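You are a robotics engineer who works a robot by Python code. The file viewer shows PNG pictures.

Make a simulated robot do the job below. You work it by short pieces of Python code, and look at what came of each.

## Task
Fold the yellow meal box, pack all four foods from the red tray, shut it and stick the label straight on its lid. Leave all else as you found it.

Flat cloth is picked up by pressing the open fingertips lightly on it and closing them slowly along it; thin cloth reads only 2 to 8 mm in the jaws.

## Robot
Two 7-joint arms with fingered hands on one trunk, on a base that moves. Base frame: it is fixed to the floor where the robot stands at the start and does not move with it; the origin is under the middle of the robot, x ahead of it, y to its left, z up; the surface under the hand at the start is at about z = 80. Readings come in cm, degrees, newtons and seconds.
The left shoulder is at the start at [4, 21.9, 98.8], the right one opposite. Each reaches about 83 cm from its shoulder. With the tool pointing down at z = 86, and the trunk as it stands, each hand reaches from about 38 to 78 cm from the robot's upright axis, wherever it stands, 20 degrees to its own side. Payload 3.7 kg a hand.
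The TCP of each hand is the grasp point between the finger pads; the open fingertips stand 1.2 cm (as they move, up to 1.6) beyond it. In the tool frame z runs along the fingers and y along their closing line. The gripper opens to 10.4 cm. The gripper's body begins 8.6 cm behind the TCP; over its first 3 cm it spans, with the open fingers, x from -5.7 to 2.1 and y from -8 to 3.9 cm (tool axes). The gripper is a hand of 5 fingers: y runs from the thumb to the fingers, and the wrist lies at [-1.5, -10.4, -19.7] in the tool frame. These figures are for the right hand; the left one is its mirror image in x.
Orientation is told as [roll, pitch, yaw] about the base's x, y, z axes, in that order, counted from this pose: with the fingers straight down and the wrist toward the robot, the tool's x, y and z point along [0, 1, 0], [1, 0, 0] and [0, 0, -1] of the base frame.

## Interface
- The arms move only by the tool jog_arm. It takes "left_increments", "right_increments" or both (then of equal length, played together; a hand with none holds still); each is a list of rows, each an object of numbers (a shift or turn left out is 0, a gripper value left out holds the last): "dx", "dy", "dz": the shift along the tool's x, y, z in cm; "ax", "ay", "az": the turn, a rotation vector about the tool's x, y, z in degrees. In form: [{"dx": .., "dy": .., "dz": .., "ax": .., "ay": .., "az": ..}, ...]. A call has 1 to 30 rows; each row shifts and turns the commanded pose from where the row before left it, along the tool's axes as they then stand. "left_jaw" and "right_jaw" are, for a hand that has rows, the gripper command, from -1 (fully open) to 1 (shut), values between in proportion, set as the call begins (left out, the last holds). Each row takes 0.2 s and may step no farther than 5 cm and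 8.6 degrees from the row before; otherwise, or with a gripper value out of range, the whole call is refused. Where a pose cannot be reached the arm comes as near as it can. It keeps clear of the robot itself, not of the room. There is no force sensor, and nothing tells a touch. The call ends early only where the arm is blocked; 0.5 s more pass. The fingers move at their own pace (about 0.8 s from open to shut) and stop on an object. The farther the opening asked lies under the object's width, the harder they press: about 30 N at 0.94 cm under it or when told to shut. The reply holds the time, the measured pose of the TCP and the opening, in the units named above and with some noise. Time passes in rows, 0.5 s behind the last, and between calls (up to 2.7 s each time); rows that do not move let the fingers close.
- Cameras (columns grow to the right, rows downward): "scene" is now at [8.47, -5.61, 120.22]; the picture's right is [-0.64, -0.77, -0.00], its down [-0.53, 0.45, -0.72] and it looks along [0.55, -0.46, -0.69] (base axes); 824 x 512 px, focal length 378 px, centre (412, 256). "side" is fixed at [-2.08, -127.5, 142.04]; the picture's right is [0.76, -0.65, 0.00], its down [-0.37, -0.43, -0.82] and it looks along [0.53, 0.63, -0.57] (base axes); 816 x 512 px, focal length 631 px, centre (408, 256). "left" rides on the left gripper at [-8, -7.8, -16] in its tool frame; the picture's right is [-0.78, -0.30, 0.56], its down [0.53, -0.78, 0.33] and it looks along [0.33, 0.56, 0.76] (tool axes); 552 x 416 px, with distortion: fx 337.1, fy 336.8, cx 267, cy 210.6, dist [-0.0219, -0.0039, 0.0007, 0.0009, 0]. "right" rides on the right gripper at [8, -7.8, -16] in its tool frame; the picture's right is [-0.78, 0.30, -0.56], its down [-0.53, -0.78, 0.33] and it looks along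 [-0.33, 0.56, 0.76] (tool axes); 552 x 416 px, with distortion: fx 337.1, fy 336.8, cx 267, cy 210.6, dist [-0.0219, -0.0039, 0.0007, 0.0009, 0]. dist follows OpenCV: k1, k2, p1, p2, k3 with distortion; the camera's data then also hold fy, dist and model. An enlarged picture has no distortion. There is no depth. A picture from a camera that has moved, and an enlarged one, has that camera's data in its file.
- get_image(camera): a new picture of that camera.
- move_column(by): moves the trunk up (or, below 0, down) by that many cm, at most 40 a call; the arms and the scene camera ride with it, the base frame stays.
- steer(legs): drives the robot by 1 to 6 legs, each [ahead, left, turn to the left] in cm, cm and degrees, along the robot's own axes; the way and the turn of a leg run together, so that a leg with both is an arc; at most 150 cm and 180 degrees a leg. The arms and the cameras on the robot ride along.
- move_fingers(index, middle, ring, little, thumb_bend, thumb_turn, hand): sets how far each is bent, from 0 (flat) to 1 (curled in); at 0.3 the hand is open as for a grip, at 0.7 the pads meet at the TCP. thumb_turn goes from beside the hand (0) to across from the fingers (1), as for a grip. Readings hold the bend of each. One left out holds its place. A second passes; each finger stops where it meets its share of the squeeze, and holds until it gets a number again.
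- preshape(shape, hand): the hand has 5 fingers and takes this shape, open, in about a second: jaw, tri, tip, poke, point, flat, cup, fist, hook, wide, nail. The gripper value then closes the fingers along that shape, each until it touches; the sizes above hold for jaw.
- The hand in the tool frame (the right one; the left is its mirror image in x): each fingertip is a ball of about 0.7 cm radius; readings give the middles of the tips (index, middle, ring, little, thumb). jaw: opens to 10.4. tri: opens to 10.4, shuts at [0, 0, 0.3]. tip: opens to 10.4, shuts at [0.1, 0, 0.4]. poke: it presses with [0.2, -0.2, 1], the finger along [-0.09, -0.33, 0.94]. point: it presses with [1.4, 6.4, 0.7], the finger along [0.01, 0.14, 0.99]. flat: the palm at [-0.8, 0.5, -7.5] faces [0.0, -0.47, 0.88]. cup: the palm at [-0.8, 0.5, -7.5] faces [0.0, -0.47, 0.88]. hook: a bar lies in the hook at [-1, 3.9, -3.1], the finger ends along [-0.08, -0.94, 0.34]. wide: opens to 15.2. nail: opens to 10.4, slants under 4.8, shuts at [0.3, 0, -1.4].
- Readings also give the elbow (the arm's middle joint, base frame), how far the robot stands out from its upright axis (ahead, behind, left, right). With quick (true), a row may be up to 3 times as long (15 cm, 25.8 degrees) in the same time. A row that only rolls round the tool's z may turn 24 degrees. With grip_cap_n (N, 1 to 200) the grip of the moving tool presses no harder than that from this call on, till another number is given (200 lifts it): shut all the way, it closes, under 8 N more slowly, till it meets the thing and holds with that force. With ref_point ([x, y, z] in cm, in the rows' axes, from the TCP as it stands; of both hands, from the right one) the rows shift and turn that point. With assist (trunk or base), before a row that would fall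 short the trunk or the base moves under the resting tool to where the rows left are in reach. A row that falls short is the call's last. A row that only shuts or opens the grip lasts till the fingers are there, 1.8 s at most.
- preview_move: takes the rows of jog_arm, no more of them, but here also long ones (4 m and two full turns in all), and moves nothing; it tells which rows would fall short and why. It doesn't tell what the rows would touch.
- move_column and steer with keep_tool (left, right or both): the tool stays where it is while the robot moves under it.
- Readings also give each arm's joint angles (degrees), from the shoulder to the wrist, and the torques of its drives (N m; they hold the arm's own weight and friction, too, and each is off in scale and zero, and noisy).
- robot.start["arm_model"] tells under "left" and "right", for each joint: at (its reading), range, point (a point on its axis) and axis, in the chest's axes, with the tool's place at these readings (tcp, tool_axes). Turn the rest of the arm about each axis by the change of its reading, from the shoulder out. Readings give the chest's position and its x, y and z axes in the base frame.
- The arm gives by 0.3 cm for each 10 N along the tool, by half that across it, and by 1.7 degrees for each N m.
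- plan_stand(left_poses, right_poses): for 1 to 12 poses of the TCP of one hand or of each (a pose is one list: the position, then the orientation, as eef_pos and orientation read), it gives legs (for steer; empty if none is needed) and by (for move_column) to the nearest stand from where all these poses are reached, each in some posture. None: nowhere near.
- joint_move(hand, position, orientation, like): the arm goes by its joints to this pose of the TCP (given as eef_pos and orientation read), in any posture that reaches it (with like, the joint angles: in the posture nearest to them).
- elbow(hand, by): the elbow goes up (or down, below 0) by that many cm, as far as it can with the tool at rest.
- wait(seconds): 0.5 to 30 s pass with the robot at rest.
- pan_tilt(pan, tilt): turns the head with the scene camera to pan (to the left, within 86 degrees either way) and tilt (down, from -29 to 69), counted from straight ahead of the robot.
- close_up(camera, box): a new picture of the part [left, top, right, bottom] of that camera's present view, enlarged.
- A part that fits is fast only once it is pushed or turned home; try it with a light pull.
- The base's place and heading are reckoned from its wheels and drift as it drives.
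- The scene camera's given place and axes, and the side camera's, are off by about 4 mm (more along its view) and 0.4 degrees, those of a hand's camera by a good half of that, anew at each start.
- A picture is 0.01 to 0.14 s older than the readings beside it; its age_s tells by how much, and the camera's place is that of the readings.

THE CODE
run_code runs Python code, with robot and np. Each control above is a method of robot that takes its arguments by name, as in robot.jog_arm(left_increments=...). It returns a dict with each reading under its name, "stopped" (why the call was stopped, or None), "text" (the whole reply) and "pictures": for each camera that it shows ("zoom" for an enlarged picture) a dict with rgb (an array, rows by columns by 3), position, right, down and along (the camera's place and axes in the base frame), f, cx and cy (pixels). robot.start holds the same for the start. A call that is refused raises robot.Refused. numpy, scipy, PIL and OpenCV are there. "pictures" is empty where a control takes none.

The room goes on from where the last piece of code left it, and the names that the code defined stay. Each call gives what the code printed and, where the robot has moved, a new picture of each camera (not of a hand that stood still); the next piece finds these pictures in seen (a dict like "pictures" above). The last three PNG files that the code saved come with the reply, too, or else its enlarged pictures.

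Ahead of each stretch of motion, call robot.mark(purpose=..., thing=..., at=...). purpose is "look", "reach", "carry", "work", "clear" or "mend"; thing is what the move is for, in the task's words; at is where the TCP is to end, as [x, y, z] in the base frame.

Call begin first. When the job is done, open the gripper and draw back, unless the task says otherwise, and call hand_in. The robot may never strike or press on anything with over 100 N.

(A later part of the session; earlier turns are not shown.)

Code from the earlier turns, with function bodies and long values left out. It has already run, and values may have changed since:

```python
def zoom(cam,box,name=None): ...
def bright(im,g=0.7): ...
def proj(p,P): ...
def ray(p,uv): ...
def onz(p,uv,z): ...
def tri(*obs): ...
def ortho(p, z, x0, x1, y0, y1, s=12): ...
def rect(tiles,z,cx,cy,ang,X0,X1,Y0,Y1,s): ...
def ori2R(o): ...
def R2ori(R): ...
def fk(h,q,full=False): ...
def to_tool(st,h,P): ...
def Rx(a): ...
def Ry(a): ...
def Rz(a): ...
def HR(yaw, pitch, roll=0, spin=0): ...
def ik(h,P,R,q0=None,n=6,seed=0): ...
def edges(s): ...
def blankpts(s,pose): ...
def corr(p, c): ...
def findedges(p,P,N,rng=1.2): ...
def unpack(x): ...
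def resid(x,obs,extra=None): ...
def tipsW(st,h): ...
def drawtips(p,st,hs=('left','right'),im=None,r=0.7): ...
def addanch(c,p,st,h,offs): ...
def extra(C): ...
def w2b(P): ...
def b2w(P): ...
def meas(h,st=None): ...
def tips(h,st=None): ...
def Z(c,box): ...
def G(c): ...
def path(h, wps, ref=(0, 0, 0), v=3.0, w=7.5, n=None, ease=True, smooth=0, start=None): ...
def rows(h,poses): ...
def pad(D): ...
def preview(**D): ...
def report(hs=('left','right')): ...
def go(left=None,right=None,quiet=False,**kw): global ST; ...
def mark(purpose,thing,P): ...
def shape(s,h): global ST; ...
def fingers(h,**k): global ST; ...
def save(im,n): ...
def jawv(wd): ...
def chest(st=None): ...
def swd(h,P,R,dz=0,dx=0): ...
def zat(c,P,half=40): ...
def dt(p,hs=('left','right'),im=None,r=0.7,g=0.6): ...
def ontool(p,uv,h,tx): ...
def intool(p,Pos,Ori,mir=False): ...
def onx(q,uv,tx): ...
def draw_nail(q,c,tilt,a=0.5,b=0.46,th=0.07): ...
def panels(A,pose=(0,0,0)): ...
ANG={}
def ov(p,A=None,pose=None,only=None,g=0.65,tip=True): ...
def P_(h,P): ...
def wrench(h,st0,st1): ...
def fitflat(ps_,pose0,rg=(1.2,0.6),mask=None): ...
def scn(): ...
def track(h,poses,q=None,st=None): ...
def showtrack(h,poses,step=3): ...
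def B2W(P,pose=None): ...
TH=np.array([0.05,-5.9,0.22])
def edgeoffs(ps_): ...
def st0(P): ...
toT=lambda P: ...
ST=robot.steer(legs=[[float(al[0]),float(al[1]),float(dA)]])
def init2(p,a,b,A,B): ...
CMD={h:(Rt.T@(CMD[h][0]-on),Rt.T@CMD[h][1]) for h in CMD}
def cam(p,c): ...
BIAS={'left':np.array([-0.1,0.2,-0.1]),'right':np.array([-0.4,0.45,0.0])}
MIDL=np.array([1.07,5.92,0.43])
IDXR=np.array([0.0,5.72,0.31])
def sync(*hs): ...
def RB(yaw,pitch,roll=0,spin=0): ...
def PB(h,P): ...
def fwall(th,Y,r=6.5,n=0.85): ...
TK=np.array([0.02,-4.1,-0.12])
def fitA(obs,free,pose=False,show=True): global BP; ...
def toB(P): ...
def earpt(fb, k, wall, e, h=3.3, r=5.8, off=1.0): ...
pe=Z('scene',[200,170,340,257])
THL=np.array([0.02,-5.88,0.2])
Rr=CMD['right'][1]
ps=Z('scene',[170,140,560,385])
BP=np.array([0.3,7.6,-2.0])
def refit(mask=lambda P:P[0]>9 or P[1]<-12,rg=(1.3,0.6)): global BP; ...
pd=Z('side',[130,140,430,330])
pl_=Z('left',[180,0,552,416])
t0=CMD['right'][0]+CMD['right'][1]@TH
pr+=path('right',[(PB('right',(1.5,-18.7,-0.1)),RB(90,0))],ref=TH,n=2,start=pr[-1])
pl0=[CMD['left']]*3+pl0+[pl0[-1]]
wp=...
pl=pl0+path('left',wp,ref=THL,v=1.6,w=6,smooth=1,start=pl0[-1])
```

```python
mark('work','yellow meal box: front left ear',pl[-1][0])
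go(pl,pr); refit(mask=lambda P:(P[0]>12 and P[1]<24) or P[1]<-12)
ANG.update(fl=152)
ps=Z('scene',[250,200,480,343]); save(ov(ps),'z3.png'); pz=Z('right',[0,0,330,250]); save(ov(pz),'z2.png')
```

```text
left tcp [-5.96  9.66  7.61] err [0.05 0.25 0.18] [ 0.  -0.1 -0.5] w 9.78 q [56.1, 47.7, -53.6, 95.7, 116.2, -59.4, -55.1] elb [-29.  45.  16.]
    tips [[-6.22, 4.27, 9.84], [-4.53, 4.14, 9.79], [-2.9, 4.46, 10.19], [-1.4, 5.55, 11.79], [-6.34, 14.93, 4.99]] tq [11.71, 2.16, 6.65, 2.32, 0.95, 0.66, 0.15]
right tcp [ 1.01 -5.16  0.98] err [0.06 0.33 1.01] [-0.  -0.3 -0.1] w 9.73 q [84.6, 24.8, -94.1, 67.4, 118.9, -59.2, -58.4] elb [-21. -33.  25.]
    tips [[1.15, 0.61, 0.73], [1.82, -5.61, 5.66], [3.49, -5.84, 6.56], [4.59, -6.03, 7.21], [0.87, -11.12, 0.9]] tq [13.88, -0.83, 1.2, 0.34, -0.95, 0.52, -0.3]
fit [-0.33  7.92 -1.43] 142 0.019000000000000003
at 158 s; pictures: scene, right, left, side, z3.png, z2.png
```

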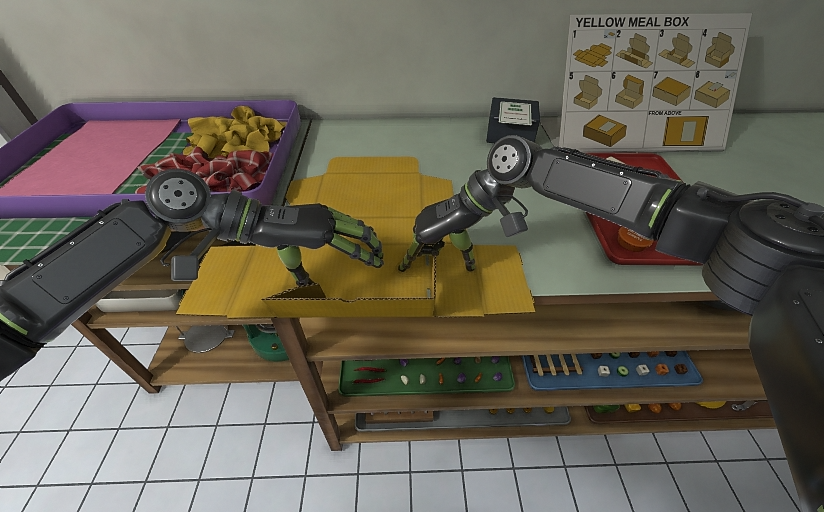

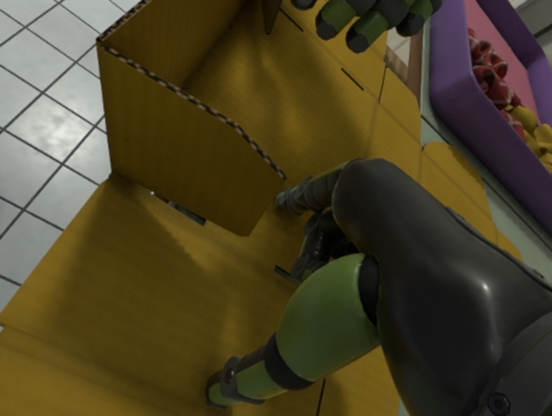

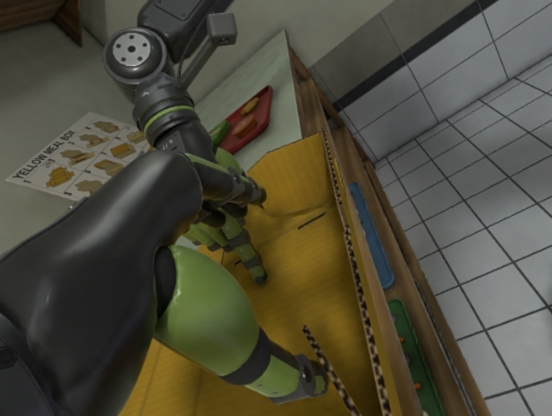

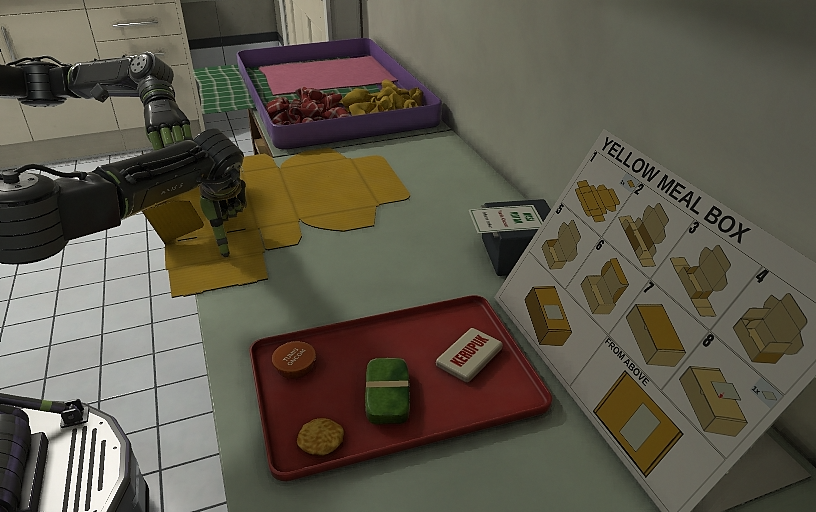

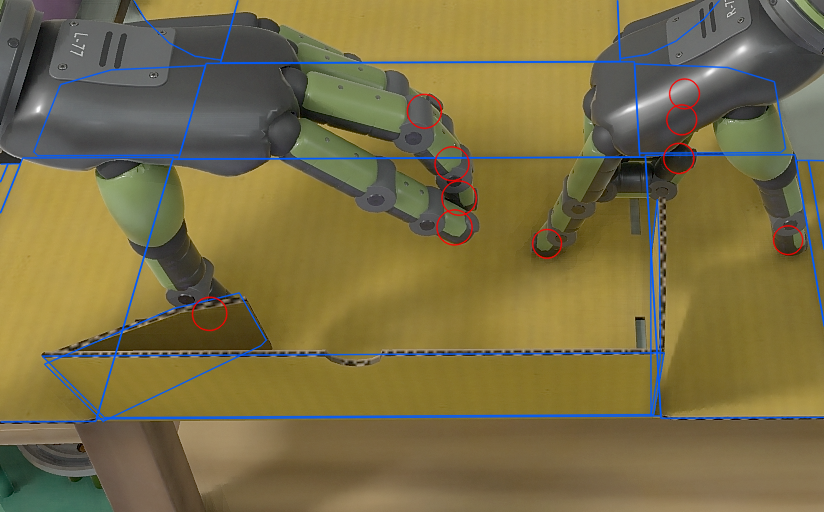

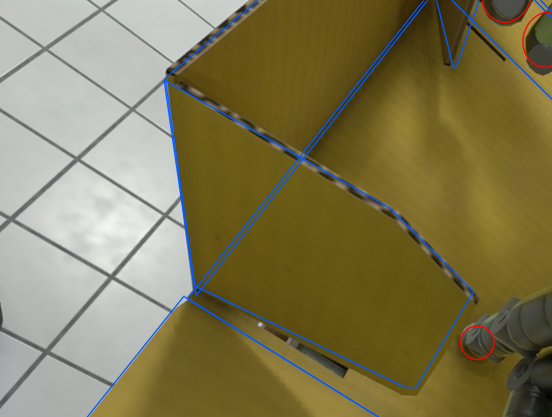

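```python
import inspect
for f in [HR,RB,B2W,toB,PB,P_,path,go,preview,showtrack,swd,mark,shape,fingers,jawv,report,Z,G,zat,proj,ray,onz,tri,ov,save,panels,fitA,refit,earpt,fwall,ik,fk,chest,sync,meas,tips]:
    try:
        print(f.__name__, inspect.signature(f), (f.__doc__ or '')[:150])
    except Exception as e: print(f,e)
print(BP,ANG,BIAS)
report()
p=G('scene'); save(ov(p),'a.png')
p=G('side'); save(ov(p),'b.png')
```

```text
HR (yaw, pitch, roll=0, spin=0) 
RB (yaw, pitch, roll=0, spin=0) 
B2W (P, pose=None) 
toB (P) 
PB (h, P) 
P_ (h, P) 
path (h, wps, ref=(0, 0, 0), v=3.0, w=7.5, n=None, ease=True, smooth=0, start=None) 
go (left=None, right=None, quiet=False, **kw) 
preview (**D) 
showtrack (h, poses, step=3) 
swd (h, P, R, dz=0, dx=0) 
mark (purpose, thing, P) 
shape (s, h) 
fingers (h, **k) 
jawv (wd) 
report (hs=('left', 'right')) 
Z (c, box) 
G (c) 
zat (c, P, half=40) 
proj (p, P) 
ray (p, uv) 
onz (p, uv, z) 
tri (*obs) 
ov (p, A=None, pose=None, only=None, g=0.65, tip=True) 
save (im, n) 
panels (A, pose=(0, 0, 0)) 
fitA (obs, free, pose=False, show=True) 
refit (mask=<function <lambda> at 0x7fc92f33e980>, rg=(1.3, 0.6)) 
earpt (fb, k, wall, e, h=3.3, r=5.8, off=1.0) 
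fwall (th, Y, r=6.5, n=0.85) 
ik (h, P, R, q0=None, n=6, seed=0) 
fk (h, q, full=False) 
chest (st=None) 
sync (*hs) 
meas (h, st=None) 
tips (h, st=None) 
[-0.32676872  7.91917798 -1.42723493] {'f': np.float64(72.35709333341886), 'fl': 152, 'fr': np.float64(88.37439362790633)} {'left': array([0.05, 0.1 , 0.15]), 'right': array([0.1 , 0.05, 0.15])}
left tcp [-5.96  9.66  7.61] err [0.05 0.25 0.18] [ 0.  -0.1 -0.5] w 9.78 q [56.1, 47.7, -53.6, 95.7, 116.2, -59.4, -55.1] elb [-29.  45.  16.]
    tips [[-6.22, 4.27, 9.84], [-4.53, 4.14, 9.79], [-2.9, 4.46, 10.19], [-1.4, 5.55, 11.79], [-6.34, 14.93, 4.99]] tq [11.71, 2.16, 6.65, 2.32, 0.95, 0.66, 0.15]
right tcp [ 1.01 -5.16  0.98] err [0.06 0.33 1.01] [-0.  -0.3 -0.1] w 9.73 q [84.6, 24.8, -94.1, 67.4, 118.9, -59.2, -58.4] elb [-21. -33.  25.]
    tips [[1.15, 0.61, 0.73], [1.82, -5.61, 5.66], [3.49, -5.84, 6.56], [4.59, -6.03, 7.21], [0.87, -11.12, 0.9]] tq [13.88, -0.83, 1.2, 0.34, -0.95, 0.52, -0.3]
at 161 s; pictures: a.png, b.png
```

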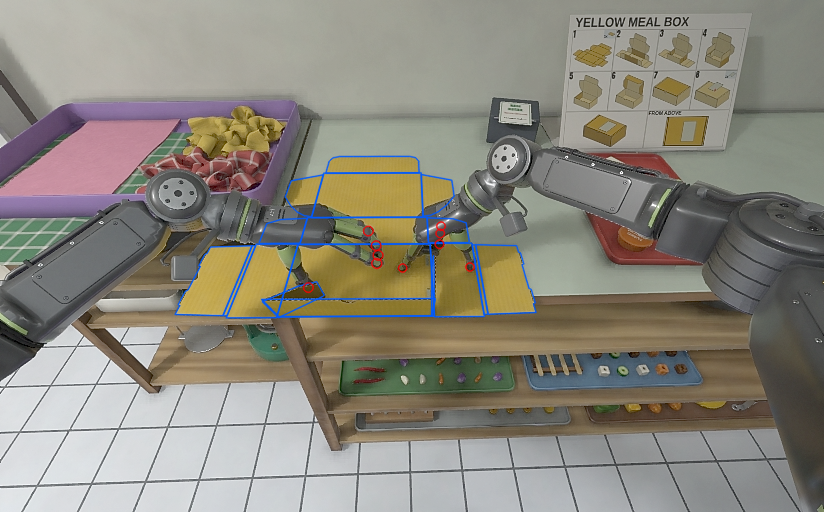

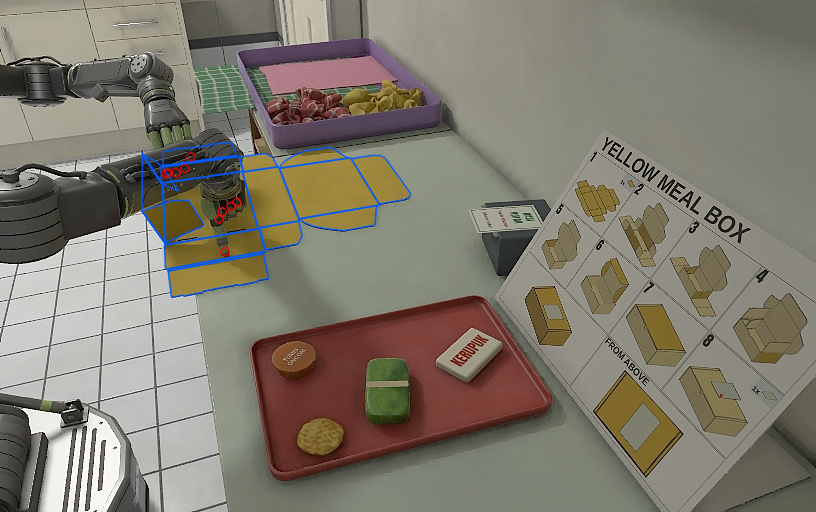

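```python
np.set_printoptions(precision=2,suppress=True)
print('RB(90,0)\n',RB(90,0)); print('HR(0,0)\n',HR(0,0)); print('HR(0,90)\n',HR(0,90)); print('HR(0,90,30)\n',HR(0,90,30)); print('HR(0,0,30)\n',HR(0,0,30));print('HR(0,90,0,30)\n',HR(0,90,0,30))
print(CMD)
print(TH,THL,TK,IDXR,MIDL)
for e in (152,130,110,90,80): print(e,earpt(-1,1,72,e), toB(earpt(-1,1,72,e)))
print(toB(tips('left')[4]))
pn=panels(ANG,BP)
for k,v in pn.items(): print(k, np.round(v,1).tolist())
p=zat('side',B2W([-4,10,4]),60); save(ov(p),'a.png')
p=zat('scene',B2W([0,15,2]),130); save(ov(p),'b.png')
p=G('left'); save(ov(p),'c.png')
```

```text
RB(90,0)
 [[-1.    0.02  0.  ]
 [ 0.02  1.    0.  ]
 [ 0.    0.   -1.  ]]
HR(0,0)
 [[ 0.  1.  0.]
 [ 1.  0.  0.]
 [ 0.  0. -1.]]
HR(0,90)
 [[ 0.  0.  1.]
 [ 1.  0.  0.]
 [ 0.  1. -0.]]
HR(0,90,30)
 [[ 0.    0.    1.  ]
 [ 0.87 -0.5   0.  ]
 [ 0.5   0.87 -0.  ]]
HR(0,0,30)
 [[ 0.    1.    0.  ]
 [ 0.87  0.    0.5 ]
 [ 0.5   0.   -0.87]]
HR(0,90,0,30)
 [[ 0.    0.    1.  ]
 [ 0.87 -0.5   0.  ]
 [ 0.5   0.87 -0.  ]]
{'left': (array([-6.  ,  9.4 ,  7.43]), array([[ 1.  ,  0.06,  0.03],
       [ 0.07, -0.9 , -0.42],
       [-0.  ,  0.42, -0.91]])), 'right': (array([ 0.95, -5.49, -0.03]), array([[-1.  ,  0.02,  0.  ],
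       [ 0.02,  1.  ,  0.  ],
       [ 0.  ,  0.  , -1.  ]]))}
[ 0.05 -5.9   0.22] [ 0.02 -5.88  0.2 ] [ 0.02 -4.1  -0.12] [0.   5.72 0.31] [1.07 5.92 0.43]
152 [-5.79  7.4   4.39] [-5.45 -0.66  4.39]
130 [-4.38  9.09  4.85] [-4.08  1.07  4.85]
110 [-3.71 11.01  5.07] [-3.46  3.    5.07]
90 [-3.7  13.05  5.07] [-3.5   5.05  5.07]
80 [-3.95 14.04  4.99] [-3.78  6.03  4.99]
[-6.18  6.86  4.99]
base [[-8.8, -4.2, 0.3], [7.6, -4.6, 0.3], [8.2, 20.1, 0.3], [-8.2, 20.5, 0.3]]
f [[-8.7, -3.9, 0.2], [-11.0, -3.9, 7.6], [-10.4, 20.2, 7.6], [-8.1, 20.2, 0.2]]
fl [[-8.4, 20.1, 0.4], [-5.3, 13.5, 1.4], [-5.2, 13.2, 1.8], [-6.9, 13.3, 6.9], [-8.3, 15.5, 7.7], [-10.6, 20.2, 7.3]]
fr [[-8.9, -3.8, 0.4], [-1.9, -4.2, 2.7], [-1.7, -4.2, 3.0], [-3.3, -4.1, 8.2], [-6.1, -4.0, 8.6], [-11.1, -3.7, 7.4]]
b [[7.6, -4.3, 0.3], [15.3, -4.5, 0.3], [15.9, 19.6, 0.3], [8.2, 19.8, 0.3]]
bl [[8.5, 19.8, 0.3], [8.7, 27.2, 0.3], [9.0, 27.5, 0.3], [14.4, 27.3, 0.3], [15.5, 24.8, 0.3], [15.7, 19.6, 0.3]]
br [[7.9, -4.3, 0.3], [7.7, -11.7, 0.3], [8.0, -12.1, 0.3], [13.4, -12.2, 0.3], [14.7, -9.7, 0.3], [15.1, -4.5, 0.3]]
lid [[15.4, -3.7, 0.3], [31.3, -4.1, 0.3], [31.9, 18.4, 0.3], [15.9, 18.8, 0.3]]
tuck [[31.3, -3.6, 0.3], [36.4, -3.8, 0.3], [38.0, -3.1, 0.3], [38.6, -1.7, 0.3], [39.1, 15.5, 0.3], [38.5, 17.1, 0.3], [36.9, 17.8, 0.3], [31.9, 17.9, 0.3]]
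dl [[16.2, 18.8, 0.3], [16.6, 20.3, 0.3], [17.8, 22.0, 0.3], [20.0, 23.7, 0.3], [23.1, 25.5, 0.3], [29.1, 25.3, 0.3], [31.2, 18.4, 0.3]]
sl [[-8.3, 20.5, 0.3], [8.3, 20.1, 0.3], [8.5, 27.9, 0.3], [-8.2, 28.3, 0.3]]
ol [[-7.7, 28.3, 0.3], [8.1, 27.9, 0.3], [8.1, 28.6, 0.3], [-7.7, 29.0, 0.3]]
il [[-7.7, 29.0, 0.3], [8.1, 28.6, 0.3], [8.0, 36.2, 0.3], [6.3, 36.2, 0.3], [6.1, 36.6, 0.3], [3.3, 36.6, 0.3], [3.1, 36.3, 0.3], [-2.3, 36.4, 0.3], [-2.5, 36.8, 0.3], [-5.3, 36.9, 0.3], [-5.5, 36.5, 0.3], [-7.2, 36.6, 0.3]]
dr [[15.6, -3.7, 0.3], [15.9, -5.3, 0.3], [17.1, -7.0, 0.3], [19.2, -8.9, 0.3], [22.2, -10.8, 0.3], [28.2, -10.9, 0.3], [30.7, -4.1, 0.3]]
sr [[-9.0, -4.2, 0.3], [7.7, -4.6, 0.3], [7.5, -12.5, 0.3], [-9.2, -12.1, 0.3]]
or [[-8.7, -12.1, 0.3], [7.1, -12.5, 0.3], [7.1, -13.1, 0.3], [-8.7, -12.7, 0.3]]
ir [[-8.7, -12.7, 0.3], [7.1, -13.1, 0.3], [6.6, -20.7, 0.3], [4.9, -20.7, 0.3], [4.7, -21.0, 0.3], [1.9, -20.9, 0.3], [1.7, -20.6, 0.3], [-3.7, -20.5, 0.3], [-3.9, -20.8, 0.3], [-6.7, -20.7, 0.3], [-6.9, -20.4, 0.3], [-8.7, -20.4, 0.3]]
at 165 s; pictures: a.png, b.png, c.png
```

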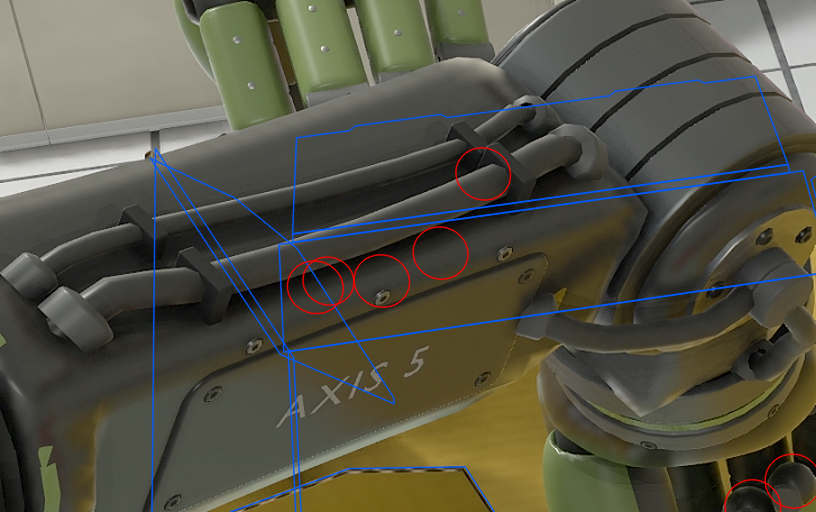

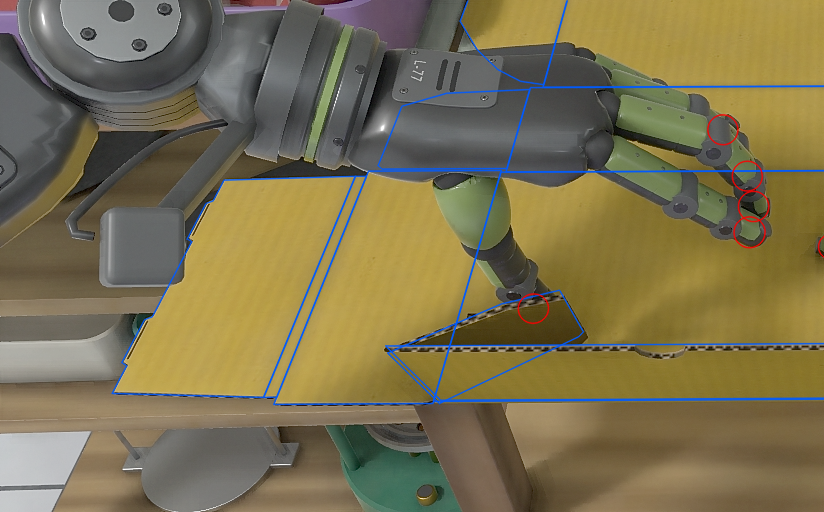

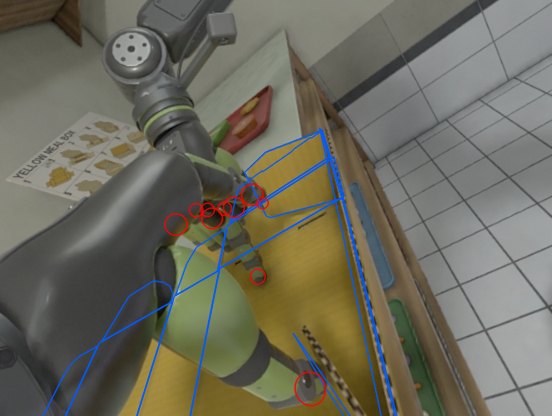

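```python
import cv2
print({k:v for k,v in ST.items() if k not in('text','pictures')})
print(robot.start['arm_model']['left'])
p1=zat('scene',np.array([-4,22,12]),170); save(ov(p1),'a.png')
p2=zat('scene',np.array([2,-12,12]),110); save(ov(p2),'b.png')
p3=zat('side',np.array([-2,5,12]),130); save(ov(p3),'c.png')
print(p1.keys())
```

```text
{'stopped': None, 'clock': 155.2, 'left_eef_pos': [32.35, -15.8, 87.63], 'left_orientation': [0.1, -25.0, -106.5], 'left_gripper_width': 9.78, 'left_shape': 'jaw', 'left_bend': [0.3, 0.3, 0.3, 0.3, 0.35, 0.97], 'left_fingertips': [[-0.6, 5.8, 0.24], [1.08, 5.99, 0.39], [2.72, 5.96, -0.06], [4.29, 5.74, -1.93], [-0.05, -5.9, 0.14]], 'left_joint angles': [56.1, 47.7, -53.6, 95.7, 116.2, -59.4, -55.1], 'left_joint torques': [11.71, 2.16, 6.65, 2.32, 0.95, 0.66, 0.15], 'left_elbow': [22.62, 25.06, 95.88], 'right_eef_pos': [33.8, -32.11, 81.0], 'right_orientation': [-0.3, 0.0, 68.9], 'right_gripper_width': 9.73, 'right_shape': 'nail', 'right_bend': [0.3, 0.93, 0.95, 0.96, 0.34, 0.97], 'right_fingertips': [[-0.04, 5.77, 0.25], [-0.84, -0.44, -4.68], [-2.52, -0.64, -5.57], [-3.63, -0.81, -6.21], [0.04, -5.96, 0.08]], 'right_joint angles': [84.6, 24.8, -94.1, 67.4, 118.9, -59.2, -58.4], 'right_joint torques': [13.88, -0.83, 1.2, 0.34, -0.95, 0.52, -0.3], 'right_elbow': [3.4, -50.8, 104.75], "left joints allow a turn about the tool's z of": [140.0, -190.0], "right joints allow a turn about the tool's z of": [40.0, -50.0], 'trunk travel left (down, up)': [-31.5, 15.7], 'robot x, y, heading': [-15.03, -7.72, -21.8], 'stands out': [61.4, 39.3, 52.2, 40.3], 'chest position': [-15.12, -7.61, 107.71], 'chest axes': [[0.9288, -0.3706, -0.0002], [0.3706, 0.9288, -0.0005], [0.0004, 0.0004, 1.0]], 'head pan, tilt': [-0.1, 45.9]}
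{'at': [98.76, 2.89, -55.36, 83.63, 54.73, -115.19, 63.82], 'range': [[-66.0, 170.0], [-23.0, 147.0], [-147.0, 147.0], [2.0, 144.0], [-164.0, 164.0], [-115.0, 115.0], [-172.0, 172.0]], 'point': [[3.93, 15.3, 0.02], [3.93, 22.15, 0.01], [13.32, 22.64, 1.46], [35.14, 22.12, 5.99], [37.71, 14.82, 11.64], [38.98, -1.3, 23.25], [42.29, -1.31, 18.86]], 'axis': [[0.0, -1.0, 0.0024], [-0.153, 0.0024, 0.9882], [-0.987, -0.0508, -0.1527], [0.1542, -0.5696, -0.8073], [-0.0638, 0.8096, -0.5834], [-0.716, -0.4444, -0.5384], [-0.6019, 0.0023, 0.7985]], 'slides': [False, False, False, False, False, False, False], 'tcp': [49.43, -2.86, 3.54], 'tool_axes': [[-0.0014, 1.0, -0.0039], [1.0, 0.0014, 0.0001], [0.0001, -0.0039, -1.0]]}
dict_keys(['position', 'right', 'down', 'along', 'f', 'cx', 'cy', 'age_s', 'rgb'])
at 170 s; pictures: a.png, b.png, c.png
```

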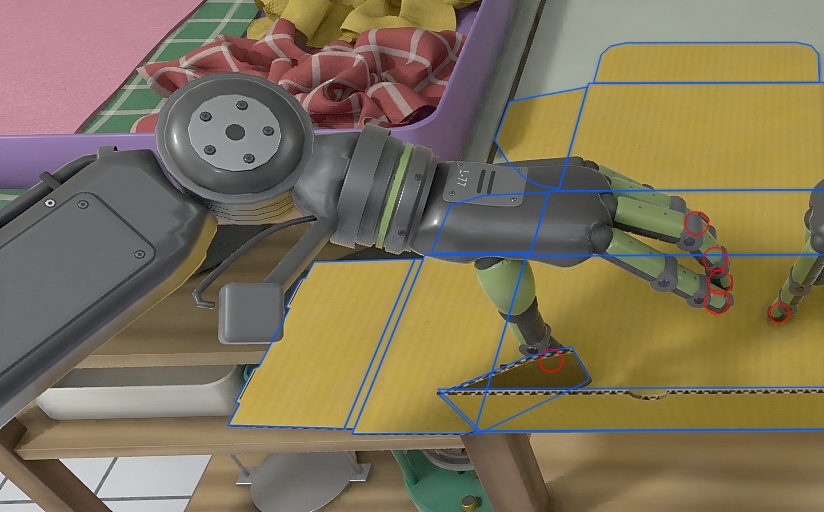

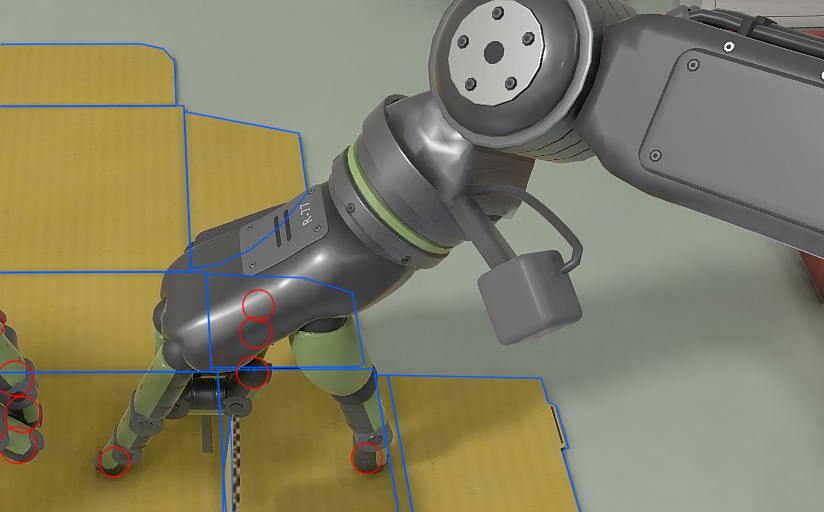

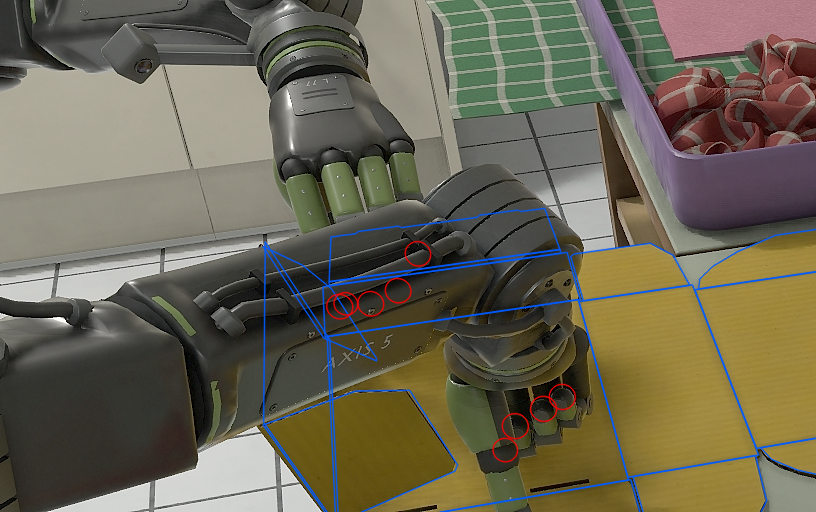

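```python
def toolpt(h,p,uv,x0):
    P,R=meas(h); o=np.array(p['position'],float); 
    r=ray(p,uv)
    if isinstance(r,tuple): o,d=r
    else: d=r
    ot=R.T@(o-P); dt=R.T@d; t=(x0-ot[0])/dt[0]; return ot+t*dt
print(ray(p1,(600,240)), p1['position'])
for n,uv,x0 in [('MCP',(600,240),-1.4),('PIP',(665,280),-1.0),('DIP',(705,295),-0.7),('tip',(720,302),-0.6),('tb',(500,262),-0.8),('tm',(520,305),-0.5),('ti',(533,342),-0.2),('cam',(250,310),-8.6),('flange',(390,195),1.5),('palmtop',(485,180),1.3)]:
    print('L',n,toolpt('left',p1,uv,x0))
for n,uv,x0 in [('MCP',(175,353),1.4),('PIP',(147,420),0.7),('DIP',(122,452),0.3),('tip',(115,462),0),('tb',(322,322),0.8),('tm',(350,388),0.5),('ti',(372,435),0.2),('cam',(530,298),8.6),('mPIP',(235,400),-1),('mDIP',(178,405),-1)]:
    print('R',n,toolpt('right',p2,uv,x0))
for n,uv in [('iMCP',(295,168)),('mMCP',(333,168)),('rMCP',(370,160)),('lMCP',(401,147))]:
    P,R=meas('left'); o,d=ray(p3,uv) if isinstance(ray(p3,uv),tuple) else (p3['position'],ray(p3,uv))
    ot=R.T@(o-P); dt=R.T@d
    for y0 in (1.5,2.5): print(n,ot+dt*(y0-ot[1])/dt[1])
print(fk('left',ST['left_joint angles'],True))
```

```text
(array([-43.43,   0.48,  49.23]), array([ 0.72,  0.19, -0.66])) [-43.43   0.48  49.23]
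L MCP [-1.4   3.17 -7.89]
L PIP [-1.    4.35 -3.23]
L DIP [-0.7   5.54 -0.74]
L tip [-0.6   5.96  0.33]
L tb [-0.8  -2.71 -8.77]
L tm [-0.5  -4.11 -5.25]
L ti [-0.2  -5.67 -1.99]
L cam [ -8.6   -8.08 -17.26]
L flange [  1.5   -6.16 -13.96]
L palmtop [  1.3   -1.12 -12.48]
R MCP [ 1.4   3.12 -8.06]
R PIP [ 0.7   4.27 -3.33]
R DIP [ 0.3   5.42 -0.82]
R tip [0.   5.75 0.18]
R tb [ 0.8  -2.98 -9.18]
R tm [ 0.5  -4.6  -5.01]
R ti [ 0.2  -5.98 -1.68]
R cam [  8.6   -8.47 -17.23]
R mPIP [-1.    0.25 -2.82]
R mDIP [-1.    2.84 -2.54]
iMCP [-1.08  1.5  -8.07]
iMCP [-1.09  2.5  -8.01]
mMCP [ 0.98  1.5  -7.73]
mMCP [ 0.95  2.5  -7.67]
rMCP [ 3.12  1.5  -7.85]
rMCP [ 3.07  2.5  -7.79]
lMCP [ 5.01  1.5  -8.31]
lMCP [ 4.95  2.5  -8.25]
(array([ 47.16,  10.04, -19.91]), array([[ 1.  ,  0.08,  0.04],
       [ 0.09, -0.9 , -0.42],
       [ 0.  ,  0.43, -0.9 ]]), array([[  3.93,  15.3 ,   0.02],
       [  3.93,  22.15,   0.01],
       [  9.25,  29.18,  -3.58],
       [ 23.31,  44.5 , -11.62],
       [ 31.76,  40.13, -10.46],
       [ 46.99,  27.94,  -6.5 ],
       [ 47.44,  23.1 ,  -9.07]]), array([[ 0.  , -1.  ,  0.  ],
       [ 0.56,  0.  ,  0.83],
       [-0.56, -0.74,  0.38],
       [-0.08, -0.4 , -0.91],
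       [-0.77,  0.61, -0.2 ],
       [-0.54, -0.43,  0.72],
       [-0.08,  0.88,  0.47]]))
at 170 s; pictures: none, as the robot has not moved
```

```python
MCP=np.array([[1.1,2.9,-8.0],[-1.0,2.9,-7.7],[-3.1,2.9,-7.8],[-5.0,2.9,-8.3]])
TIP3=np.array([[0.6,5.9,0.3],[-1.1,5.9,0.4],[-2.8,6,0],[-4.3,5.7,-1.9]])
TIP7=np.array([[0.6,.7,0.4],[-1.1,.7,0.4],[-2.7,.8,0],[-4.2,1,-1.2]])
TIPC=np.array([[0.7,-.4,-4.9],[-.84,-.44,-4.68],[-2.5,-.64,-5.57],[-3.63,-.81,-6.2]])
def ftip(i,b):
    m=MCP[i]; a3=np.arctan2(*(TIP3[i]-m)[1:]); a7=np.arctan2(*(TIP7[i]-m)[1:]); L=np.linalg.norm((TIP3[i]-m)[1:])
    a=np.interp(b,[0,.3,.7],[np.radians(60),a3,a7]); return np.array([TIP3[i][0],m[1]+L*np.sin(a),m[2]+L*np.cos(a)])
def ttip(b):
    m=np.array([0,-2.9,-9.0]); a3=np.arctan2(-3.0,9.2); a7=np.arctan2(2.1,9.3); a=a3+(a7-a3)*(b-.35)/.35; L=9.62
    return m+L*np.array([0,np.sin(a),np.cos(a)])
def handS(h,bend=(.3,.3,.3,.3),tb=.35,tp=None):
    S=[]
    def cap(a,b,r0,r1,nm,n):
        for t in np.linspace(0,1,n): S.append((np.array(a)*(1-t)+np.array(b)*t,r0*(1-t)+r1*t,nm+('tip' if t==1 and nm in('index','middle','ring','little','thumb') else '')))
    if tp is not None:
        tp=np.array(tp,float).copy()
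        if h=='left': tp[:,0]*=-1
    for i,nm in enumerate(('index','middle','ring','little')):
        t=tp[i] if tp is not None else (ftip(i,bend[i]) if bend[i]<=.72 else TIPC[i])
        L=np.linalg.norm(TIP3[i]-MCP[i]); d=np.linalg.norm(t-MCP[i])
        if d>L-.4: cap(MCP[i],t,1.0,.7,nm,9)
        else:
            u=(t-MCP[i])/d; nrm=np.array([0,u[2],-u[1]]); l1=.55*L; l2=.42*L
            a=np.clip((l1*l1-l2*l2+d*d)/(2*d),-l1,l1); k=MCP[i]+a*u+np.sqrt(l1*l1-a*a)*nrm
            cap(MCP[i],k,1.0,.95,nm+'1',5); cap(k,t,.95,.7,nm,5)
    t=tp[4] if tp is not None else ttip(tb); b0=np.array([.8,-2.9,-9.0]); u=(t-b0)/np.linalg.norm(t-b0); o=np.array([0,-u[2],u[1]])
    cap(b0,b0+(t-b0)*.3,1.5,1.6,'thenar',3); k=b0+(t-b0)*.79+o*.4; cap(b0+(t-b0)*.43+o*.2,k,1.15,.9,'thumb1',4); cap(k,t,.9,.7,'thumb',4)
    for x_ in (.7,-1.6,-4.1): cap((x_,1.7,-8.7),(x_*.6-.6,-3.8,-11.9),1.6,2.1,'palm',5)
    cap((-1.5,-5.6,-13.3),(-1.5,-7.6,-16),3.5,3.6,'flange',3); S.append((np.array([-1.5,-10.4,-19.7]),4.6,'wrist')); S.append((np.array([8.6,-8.3,-17.2]),2.3,'cam'))
    C=np.array([s_[0] for s_ in S]); 
    if h=='left': C[:,0]*=-1
    return C,np.array([s_[1] for s_ in S]),[s_[2] for s_ in S]
def dpoly(C,V):
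    V=np.array(V); n=np.cross(V[1]-V[0],V[-1]-V[0]); 
    n=sum(np.cross(V[i]-V[0],V[i+1]-V[0]) for i in range(1,len(V)-1)); n/=np.linalg.norm(n)
    dn=(C-V[0])@n; Q=C-dn[:,None]*n; wind=np.zeros(len(C)); de=np.full(len(C),1e9)
    for i in range(len(V)):
        a,b=V[i],V[(i+1)%len(V)]; e=b-a; t=np.clip((C-a)@e/(e@e),0,1); de=np.minimum(de,np.linalg.norm(C-a-t[:,None]*e,axis=1))
        wind+=np.arctan2(np.cross(a-Q,b-Q)@n,((a-Q)*(b-Q)).sum(1))
    return np.where(abs(wind)>3,abs(dn),de)
def dbox(C,lo,hi):
    q=np.maximum(np.array(lo)-C,C-np.array(hi)); return np.linalg.norm(np.maximum(q,0),axis=1)+np.minimum(q.max(1),0)
ENV={'table':((-5.1,-150,-4),(60,25,0)),'ntable':((15.7,25.7,-4),(60,120,0)),'tub':((17,28.4,0),(58,100,6.2)),'tray':((0,-61,0),(35,-36.8,2))}
def clear(h,P,R,A=None,pose=None,thr=.6,other=None,skip=(),**hk):
    C,r,nm=handS(h,**hk); C=P+C@R.T; out={}
    pn=panels(A if A is not None else ANG,BP if pose is None else pose)
    D={k:dpoly(C,v)-r-.14 for k,v in pn.items()}
    D.update({k:dbox(C,*v)-r for k,v in ENV.items()})
    if other is not None:
        C2,r2=other; D['other']=(np.linalg.norm(C[:,None]-C2[None],axis=2)-r2[None]).min(1)-r
    for k,d in D.items():
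        if k in skip: continue
        for i in np.where(d<thr)[0]:
            key=k+':'+nm[i]; out[key]=min(out.get(key,9),round(float(d[i]),2))
    return out
def handW(h,P=None,R=None,**hk):
    if P is None: P,R=meas(h); hk=dict(tp=ST[h+'_fingertips'])
    C,r,nm=handS(h,**hk); return P+C@R.T,r
from PIL import Image
def drawhand(p,Cr,im=None):
    im=np.ascontiguousarray(np.array(p['rgb'] if im is None else im)).copy()
    for c,r in zip(*Cr):
        uv=proj(p,c); d=(c-p['position'])@p['along']
        if d>1: cv2.circle(im,(int(uv[0]),int(uv[1])),int(r*p['f']/d),(255,0,0),1)
    return im
save(drawhand(p1,handW('left')),'a.png'); save(drawhand(p2,handW('right')),'b.png'); save(drawhand(p3,handW('left')),'c.png')
print(clear('left',*meas('left'),tp=ST['left_fingertips'],other=handW('right')))
print(clear('right',*meas('right'),tp=ST['right_fingertips']))
print(ik('left',*CMD['left']))
print(swd('left',*CMD['left']))
```

```text
{'fl:thumb1': 0.29, 'fl:thumb': 0.0, 'fl:thumbtip': -0.14}
{'base:indextip': -0.39, 'sr:thumb': 0.39, 'sr:thumbtip': -0.22, 'or:thumbtip': 0.51, 'table:indextip': 0.03, 'table:thumbtip': 0.2}
(array([136.29,  24.96,   2.77, 142.34, 137.41, -74.87,  88.9 ]), np.float64(0.00021320921797338927))
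43.73660447169636
at 170 s; pictures: a.png, b.png, c.png
```

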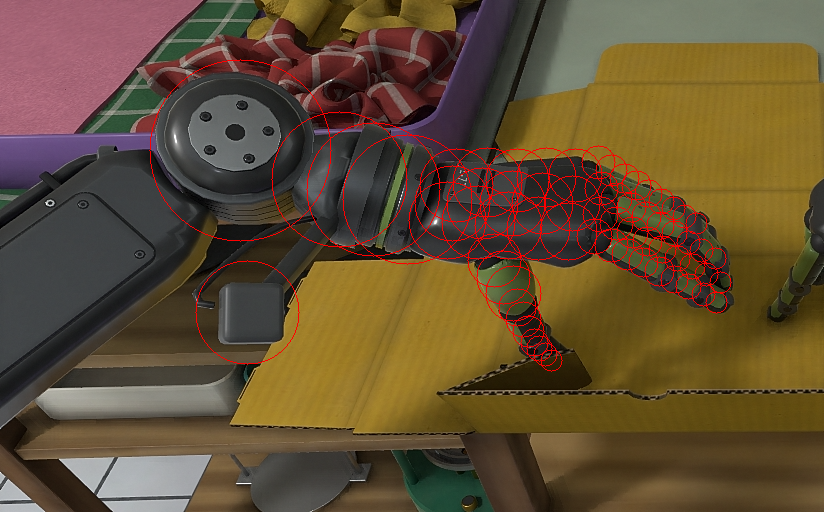

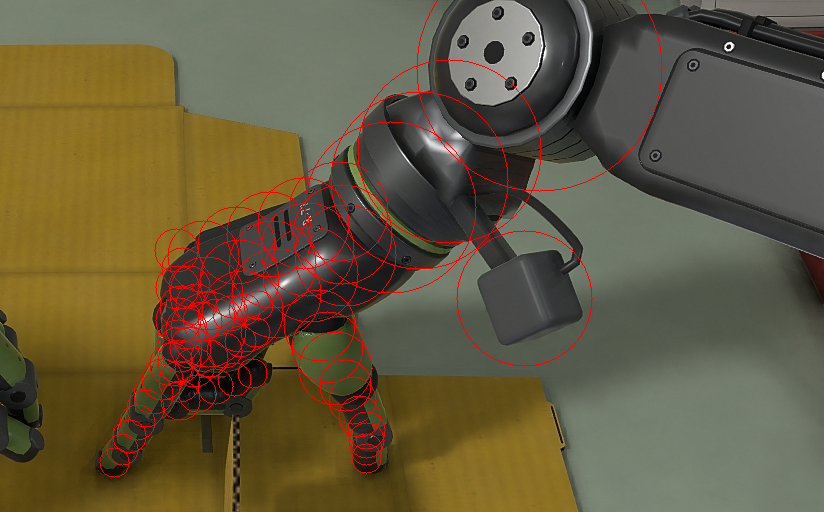

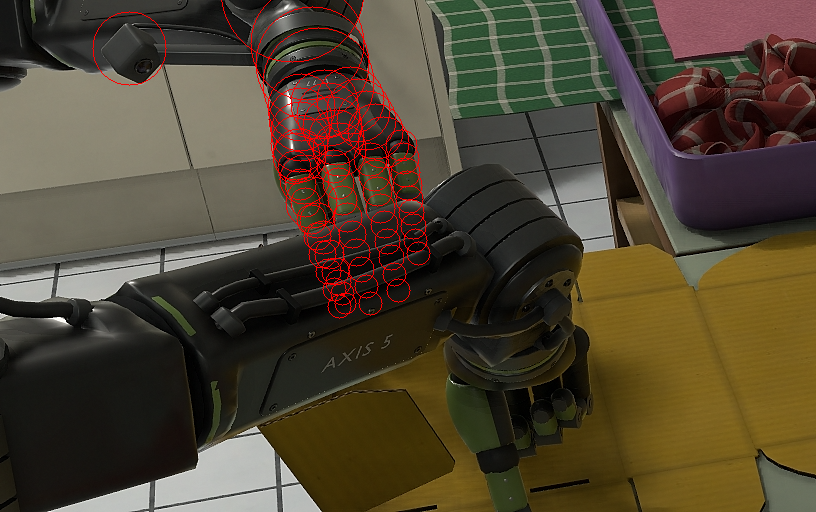

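```python
A0=dict(ANG); A0['fl']=88
print('table edge in box',toB(np.array([11,25,0])), toB(np.array([15.7,25.7,0])))
for yaw in (-55,-60,-65,-70):
  for pit in (50,55,60,65):
    R=RB(yaw,pit); T=B2W([10.6,18.55,-2.3]); P=T-R@THL
    print(yaw,pit,round(swd('left',P,R),1),clear('left',P,R,A0,thr=.9))
p=zat('scene',B2W([11,19,0]),45); save(ov(p),'a.png')
p=zat('side',B2W([11,19,0]),45); save(ov(p),'b.png')
```

```text
table edge in box [10.9  17.36  0.  ] [15.58 18.17  0.  ]
-55 50 58.0 {'bl:thumb1': -0.85, 'bl:thumb': 0.0, 'sl:thumb1': -0.24, 'sl:thumb': 0.61, 'ol:thumb1': 0.14, 'il:thumb1': 0.21, 'table:thumb': 0.82, 'table:thumbtip': 0.52}
-55 55 58.4 {'bl:thumb1': -0.63, 'bl:thumb': 0.14, 'sl:thumb1': -0.33, 'sl:thumb': 0.65, 'ol:thumb1': -0.15, 'il:thumb1': -0.13, 'table:thumb': 0.85, 'table:thumbtip': 0.53}
-55 60 59.0 {'bl:thumb1': -0.39, 'bl:thumb': 0.28, 'sl:thumb1': -0.34, 'sl:thumb': 0.71, 'ol:thumb1': -0.44, 'il:thenar': 0.71, 'il:thumb1': -0.44, 'il:flange': 0.77, 'table:thumb': 0.89, 'table:thumbtip': 0.53}
-55 65 59.6 {'bl:thumb1': -0.14, 'bl:thumb': 0.44, 'sl:thumb1': -0.27, 'sl:thumb': 0.79, 'ol:thenar': 0.75, 'ol:thumb1': -0.65, 'il:thenar': 0.3, 'il:thumb1': -0.71, 'il:flange': -0.22, 'il:cam': 0.14, 'table:thumbtip': 0.53}
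-60 50 59.5 {'bl:thumb1': -0.74, 'bl:thumb': 0.0, 'sl:thumb1': -0.1, 'sl:thumb': 0.69, 'ol:thumb1': 0.26, 'il:thumb1': 0.29, 'table:thumb': 0.85, 'table:thumbtip': 0.53}
-60 55 60.0 {'bl:thumb1': -0.52, 'bl:thumb': 0.14, 'sl:thumb1': -0.18, 'sl:thumb': 0.73, 'ol:thumb1': -0.0, 'il:thumb1': -0.0, 'table:thumb': 0.89, 'table:thumbtip': 0.53}
-60 60 60.5 {'bl:thumb1': -0.27, 'bl:thumb': 0.29, 'sl:thumb1': -0.16, 'sl:thumb': 0.78, 'ol:thumb1': -0.24, 'il:thenar': 0.71, 'il:thumb1': -0.26, 'il:flange': 0.82, 'table:thumbtip': 0.53}
-60 65 61.2 {'bl:thumb1': -0.03, 'bl:thumb': 0.45, 'sl:thumb1': -0.06, 'sl:thumb': 0.86, 'ol:thumb1': -0.37, 'il:thenar': 0.3, 'il:thumb1': -0.49, 'il:flange': -0.12, 'il:cam': 0.14, 'table:thumbtip': 0.53}
-65 50 61.0 {'bl:thumb1': -0.64, 'bl:thumb': 0.0, 'sl:thumb1': 0.04, 'sl:thumb': 0.78, 'ol:thumb1': 0.4, 'il:thumb1': 0.41, 'table:thumb': 0.87, 'table:thumbtip': 0.53}
-65 55 61.5 {'bl:thumb1': -0.41, 'bl:thumb': 0.14, 'sl:thumb1': -0.0, 'sl:thumb': 0.81, 'ol:thumb1': 0.17, 'il:thumb1': 0.17, 'table:thumbtip': 0.53}
-65 60 62.1 {'bl:thumb1': -0.17, 'bl:thumb': 0.3, 'sl:thumb1': 0.03, 'sl:thumb': 0.87, 'ol:thumb1': -0.0, 'il:thenar': 0.73, 'il:thumb1': -0.06, 'table:thumbtip': 0.54}
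-65 65 62.8 {'bl:thumb1': 0.08, 'bl:thumb': 0.47, 'sl:thumb1': 0.13, 'ol:thumb1': -0.08, 'il:thenar': 0.3, 'il:thumb1': -0.24, 'il:flange': 0.14, 'il:cam': 0.46, 'table:thumbtip': 0.54}
-70 50 62.5 {'bl:thumb1': -0.55, 'bl:thumb': 0.01, 'sl:thumb1': 0.2, 'sl:thumb': 0.87, 'ol:thumb1': 0.56, 'il:thumb1': 0.56, 'table:thumb': 0.89, 'table:thumbtip': 0.53}
-70 55 63.0 {'bl:thumb1': -0.32, 'bl:thumb': 0.15, 'sl:thumb1': 0.18, 'ol:thumb1': 0.37, 'il:thumb1': 0.36, 'table:thumbtip': 0.54}
-70 60 63.7 {'bl:thumb1': -0.07, 'bl:thumb': 0.32, 'sl:thumb1': 0.23, 'ol:thumb1': 0.25, 'il:thenar': 0.8, 'il:thumb1': 0.17, 'table:thumbtip': 0.54}
-70 65 64.4 {'bl:thumb1': 0.17, 'bl:thumb': 0.49, 'sl:thumb1': 0.33, 'ol:thumb1': 0.21, 'il:thenar': 0.37, 'il:thumb1': 0.02, 'il:flange': 0.28, 'table:thumbtip': 0.54}
Traceback (most recent call last):
  File "code82", line 8, in <module>
    p=zat('scene',B2W([11,19,0]),45); save(ov(p),'a.png')
                                           ~~^^^
  File "code24", line 41, in ov
    return dt(p,im=im) if tip else im
           ~~^^^^^^^^^
TypeError: 'numpy.ndarray' object is not callable
at 173 s; pictures: 318_zoom.png
```

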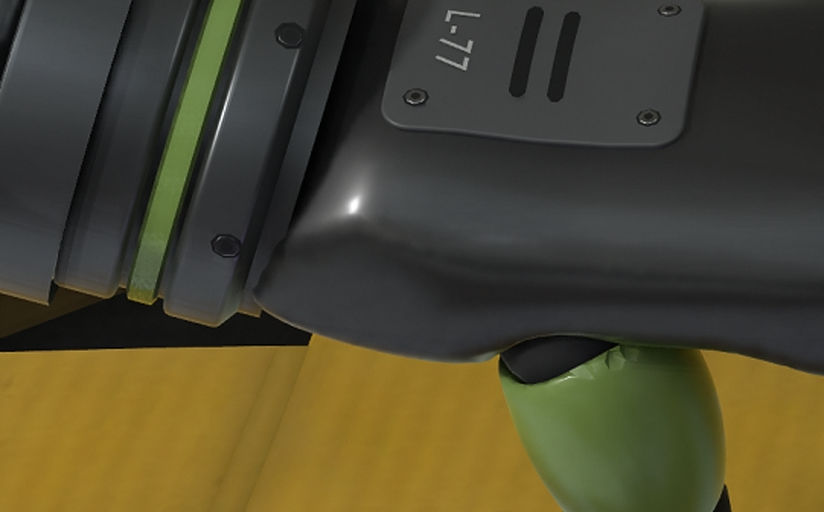

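```python
import types,builtins
def dt(p,im=None):
    im=np.ascontiguousarray(np.array(p['rgb'] if im is None else im)).copy()
    for h_ in('left','right'):
        for c in tips(h_):
            d_=(c-p['position'])@p['along']
            if d_>1:
                u_=proj(p,c); cv2.circle(im,(int(round(u_[0])),int(round(u_[1]))),int(.7*p['f']/d_),(255,0,0),1,cv2.LINE_AA)
    return im
import dis
def gnames(co):
    s_={i.argval for i in dis.get_instructions(co) if i.opname=='LOAD_GLOBAL'}
    for c in co.co_consts:
        if isinstance(c,types.CodeType): s_|=gnames(c)
    return s_
used={}
for k_,f_ in list(globals().items()):
    if isinstance(f_,types.FunctionType) and f_.__code__.co_filename.startswith('code'):
        for g_ in gnames(f_.__code__):
            if not hasattr(builtins,g_): used.setdefault(g_,[]).append(k_)
for g_,v_ in sorted(used.items()):
    t_=type(globals().get(g_)).__name__
    if t_ not in('function','module'): print(g_,t_,v_[:6])
print([g_ for g_ in used if type(globals().get(g_)).__name__=='function'])
p=zat('side',B2W([11,19,0]),45); save(ov(p),'b.png')
```

```text
AM dict ['fk', 'ik', 'swd', 'track']
ANG dict ['ov', 'fitA', 'clear']
BIAS dict ['P_', 'sync', 'PB']
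BP ndarray ['ov', 'B2W', 'edgeoffs', 'RB', 'fitA', 'refit']
CAL dict ['addanch', 'cam']
CMD dict ['path', 'rows', 'report', 'go', 'sync']
ENV dict ['clear']
MCP ndarray ['ftip', 'handS']
R0 ndarray ['ori2R', 'R2ori', 'HR']
Rot type ['ori2R', 'R2ori', 'fk', 'Rx', 'Ry', 'Rz']
Rt ndarray ['toT']
SIDE_R ndarray ['cam']
SIDE_t ndarray ['cam']
SP dict ['fitflat', 'edgeoffs']
SP0 dict ['unpack']
ST dict ['meas', 'tips', 'report', 'shape', 'fingers', 'chest']
Slerp type ['path']
TIP3 ndarray ['ftip', 'handS']
TIP7 ndarray ['ftip']
TIPC ndarray ['handS']
TZ float ['panels', 'fitflat', 'edgeoffs', 'init2']
WO ndarray ['w2b', 'b2w']
WR ndarray ['w2b', 'b2w', 'meas', 'cam', 'chest']
anch list ['addanch', 'extra']
cams list ['unpack']
keysS list ['unpack']
robot Robot ['zoom', 'G', 'preview', 'go', 'mark', 'shape']
sig ndarray ['resid']
views list ['resid']
x0 int ['resid']
['ray', 'proj', 'bright', 'ori2R', 'Ry', 'Rx', 'Rz', 'least_squares', 'fk', 'edges', 'map_coordinates', 'unpack', 'corr', 'blankpts', 'tipsW', 'b2w', 'cam', 'zoom', 'rows', 'pad', 'tips', 'meas', 'report', 'w2b', 'chest', 'Z', 'G', 'panels', 'dt', 'findedges', 'onz', 'swd', 'track', 'HR', 'B2W', 'fitflat', 'ttip', 'ftip', 'dbox', 'handS', 'dpoly', 'gnames']
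at 175 s; pictures: b.png
```

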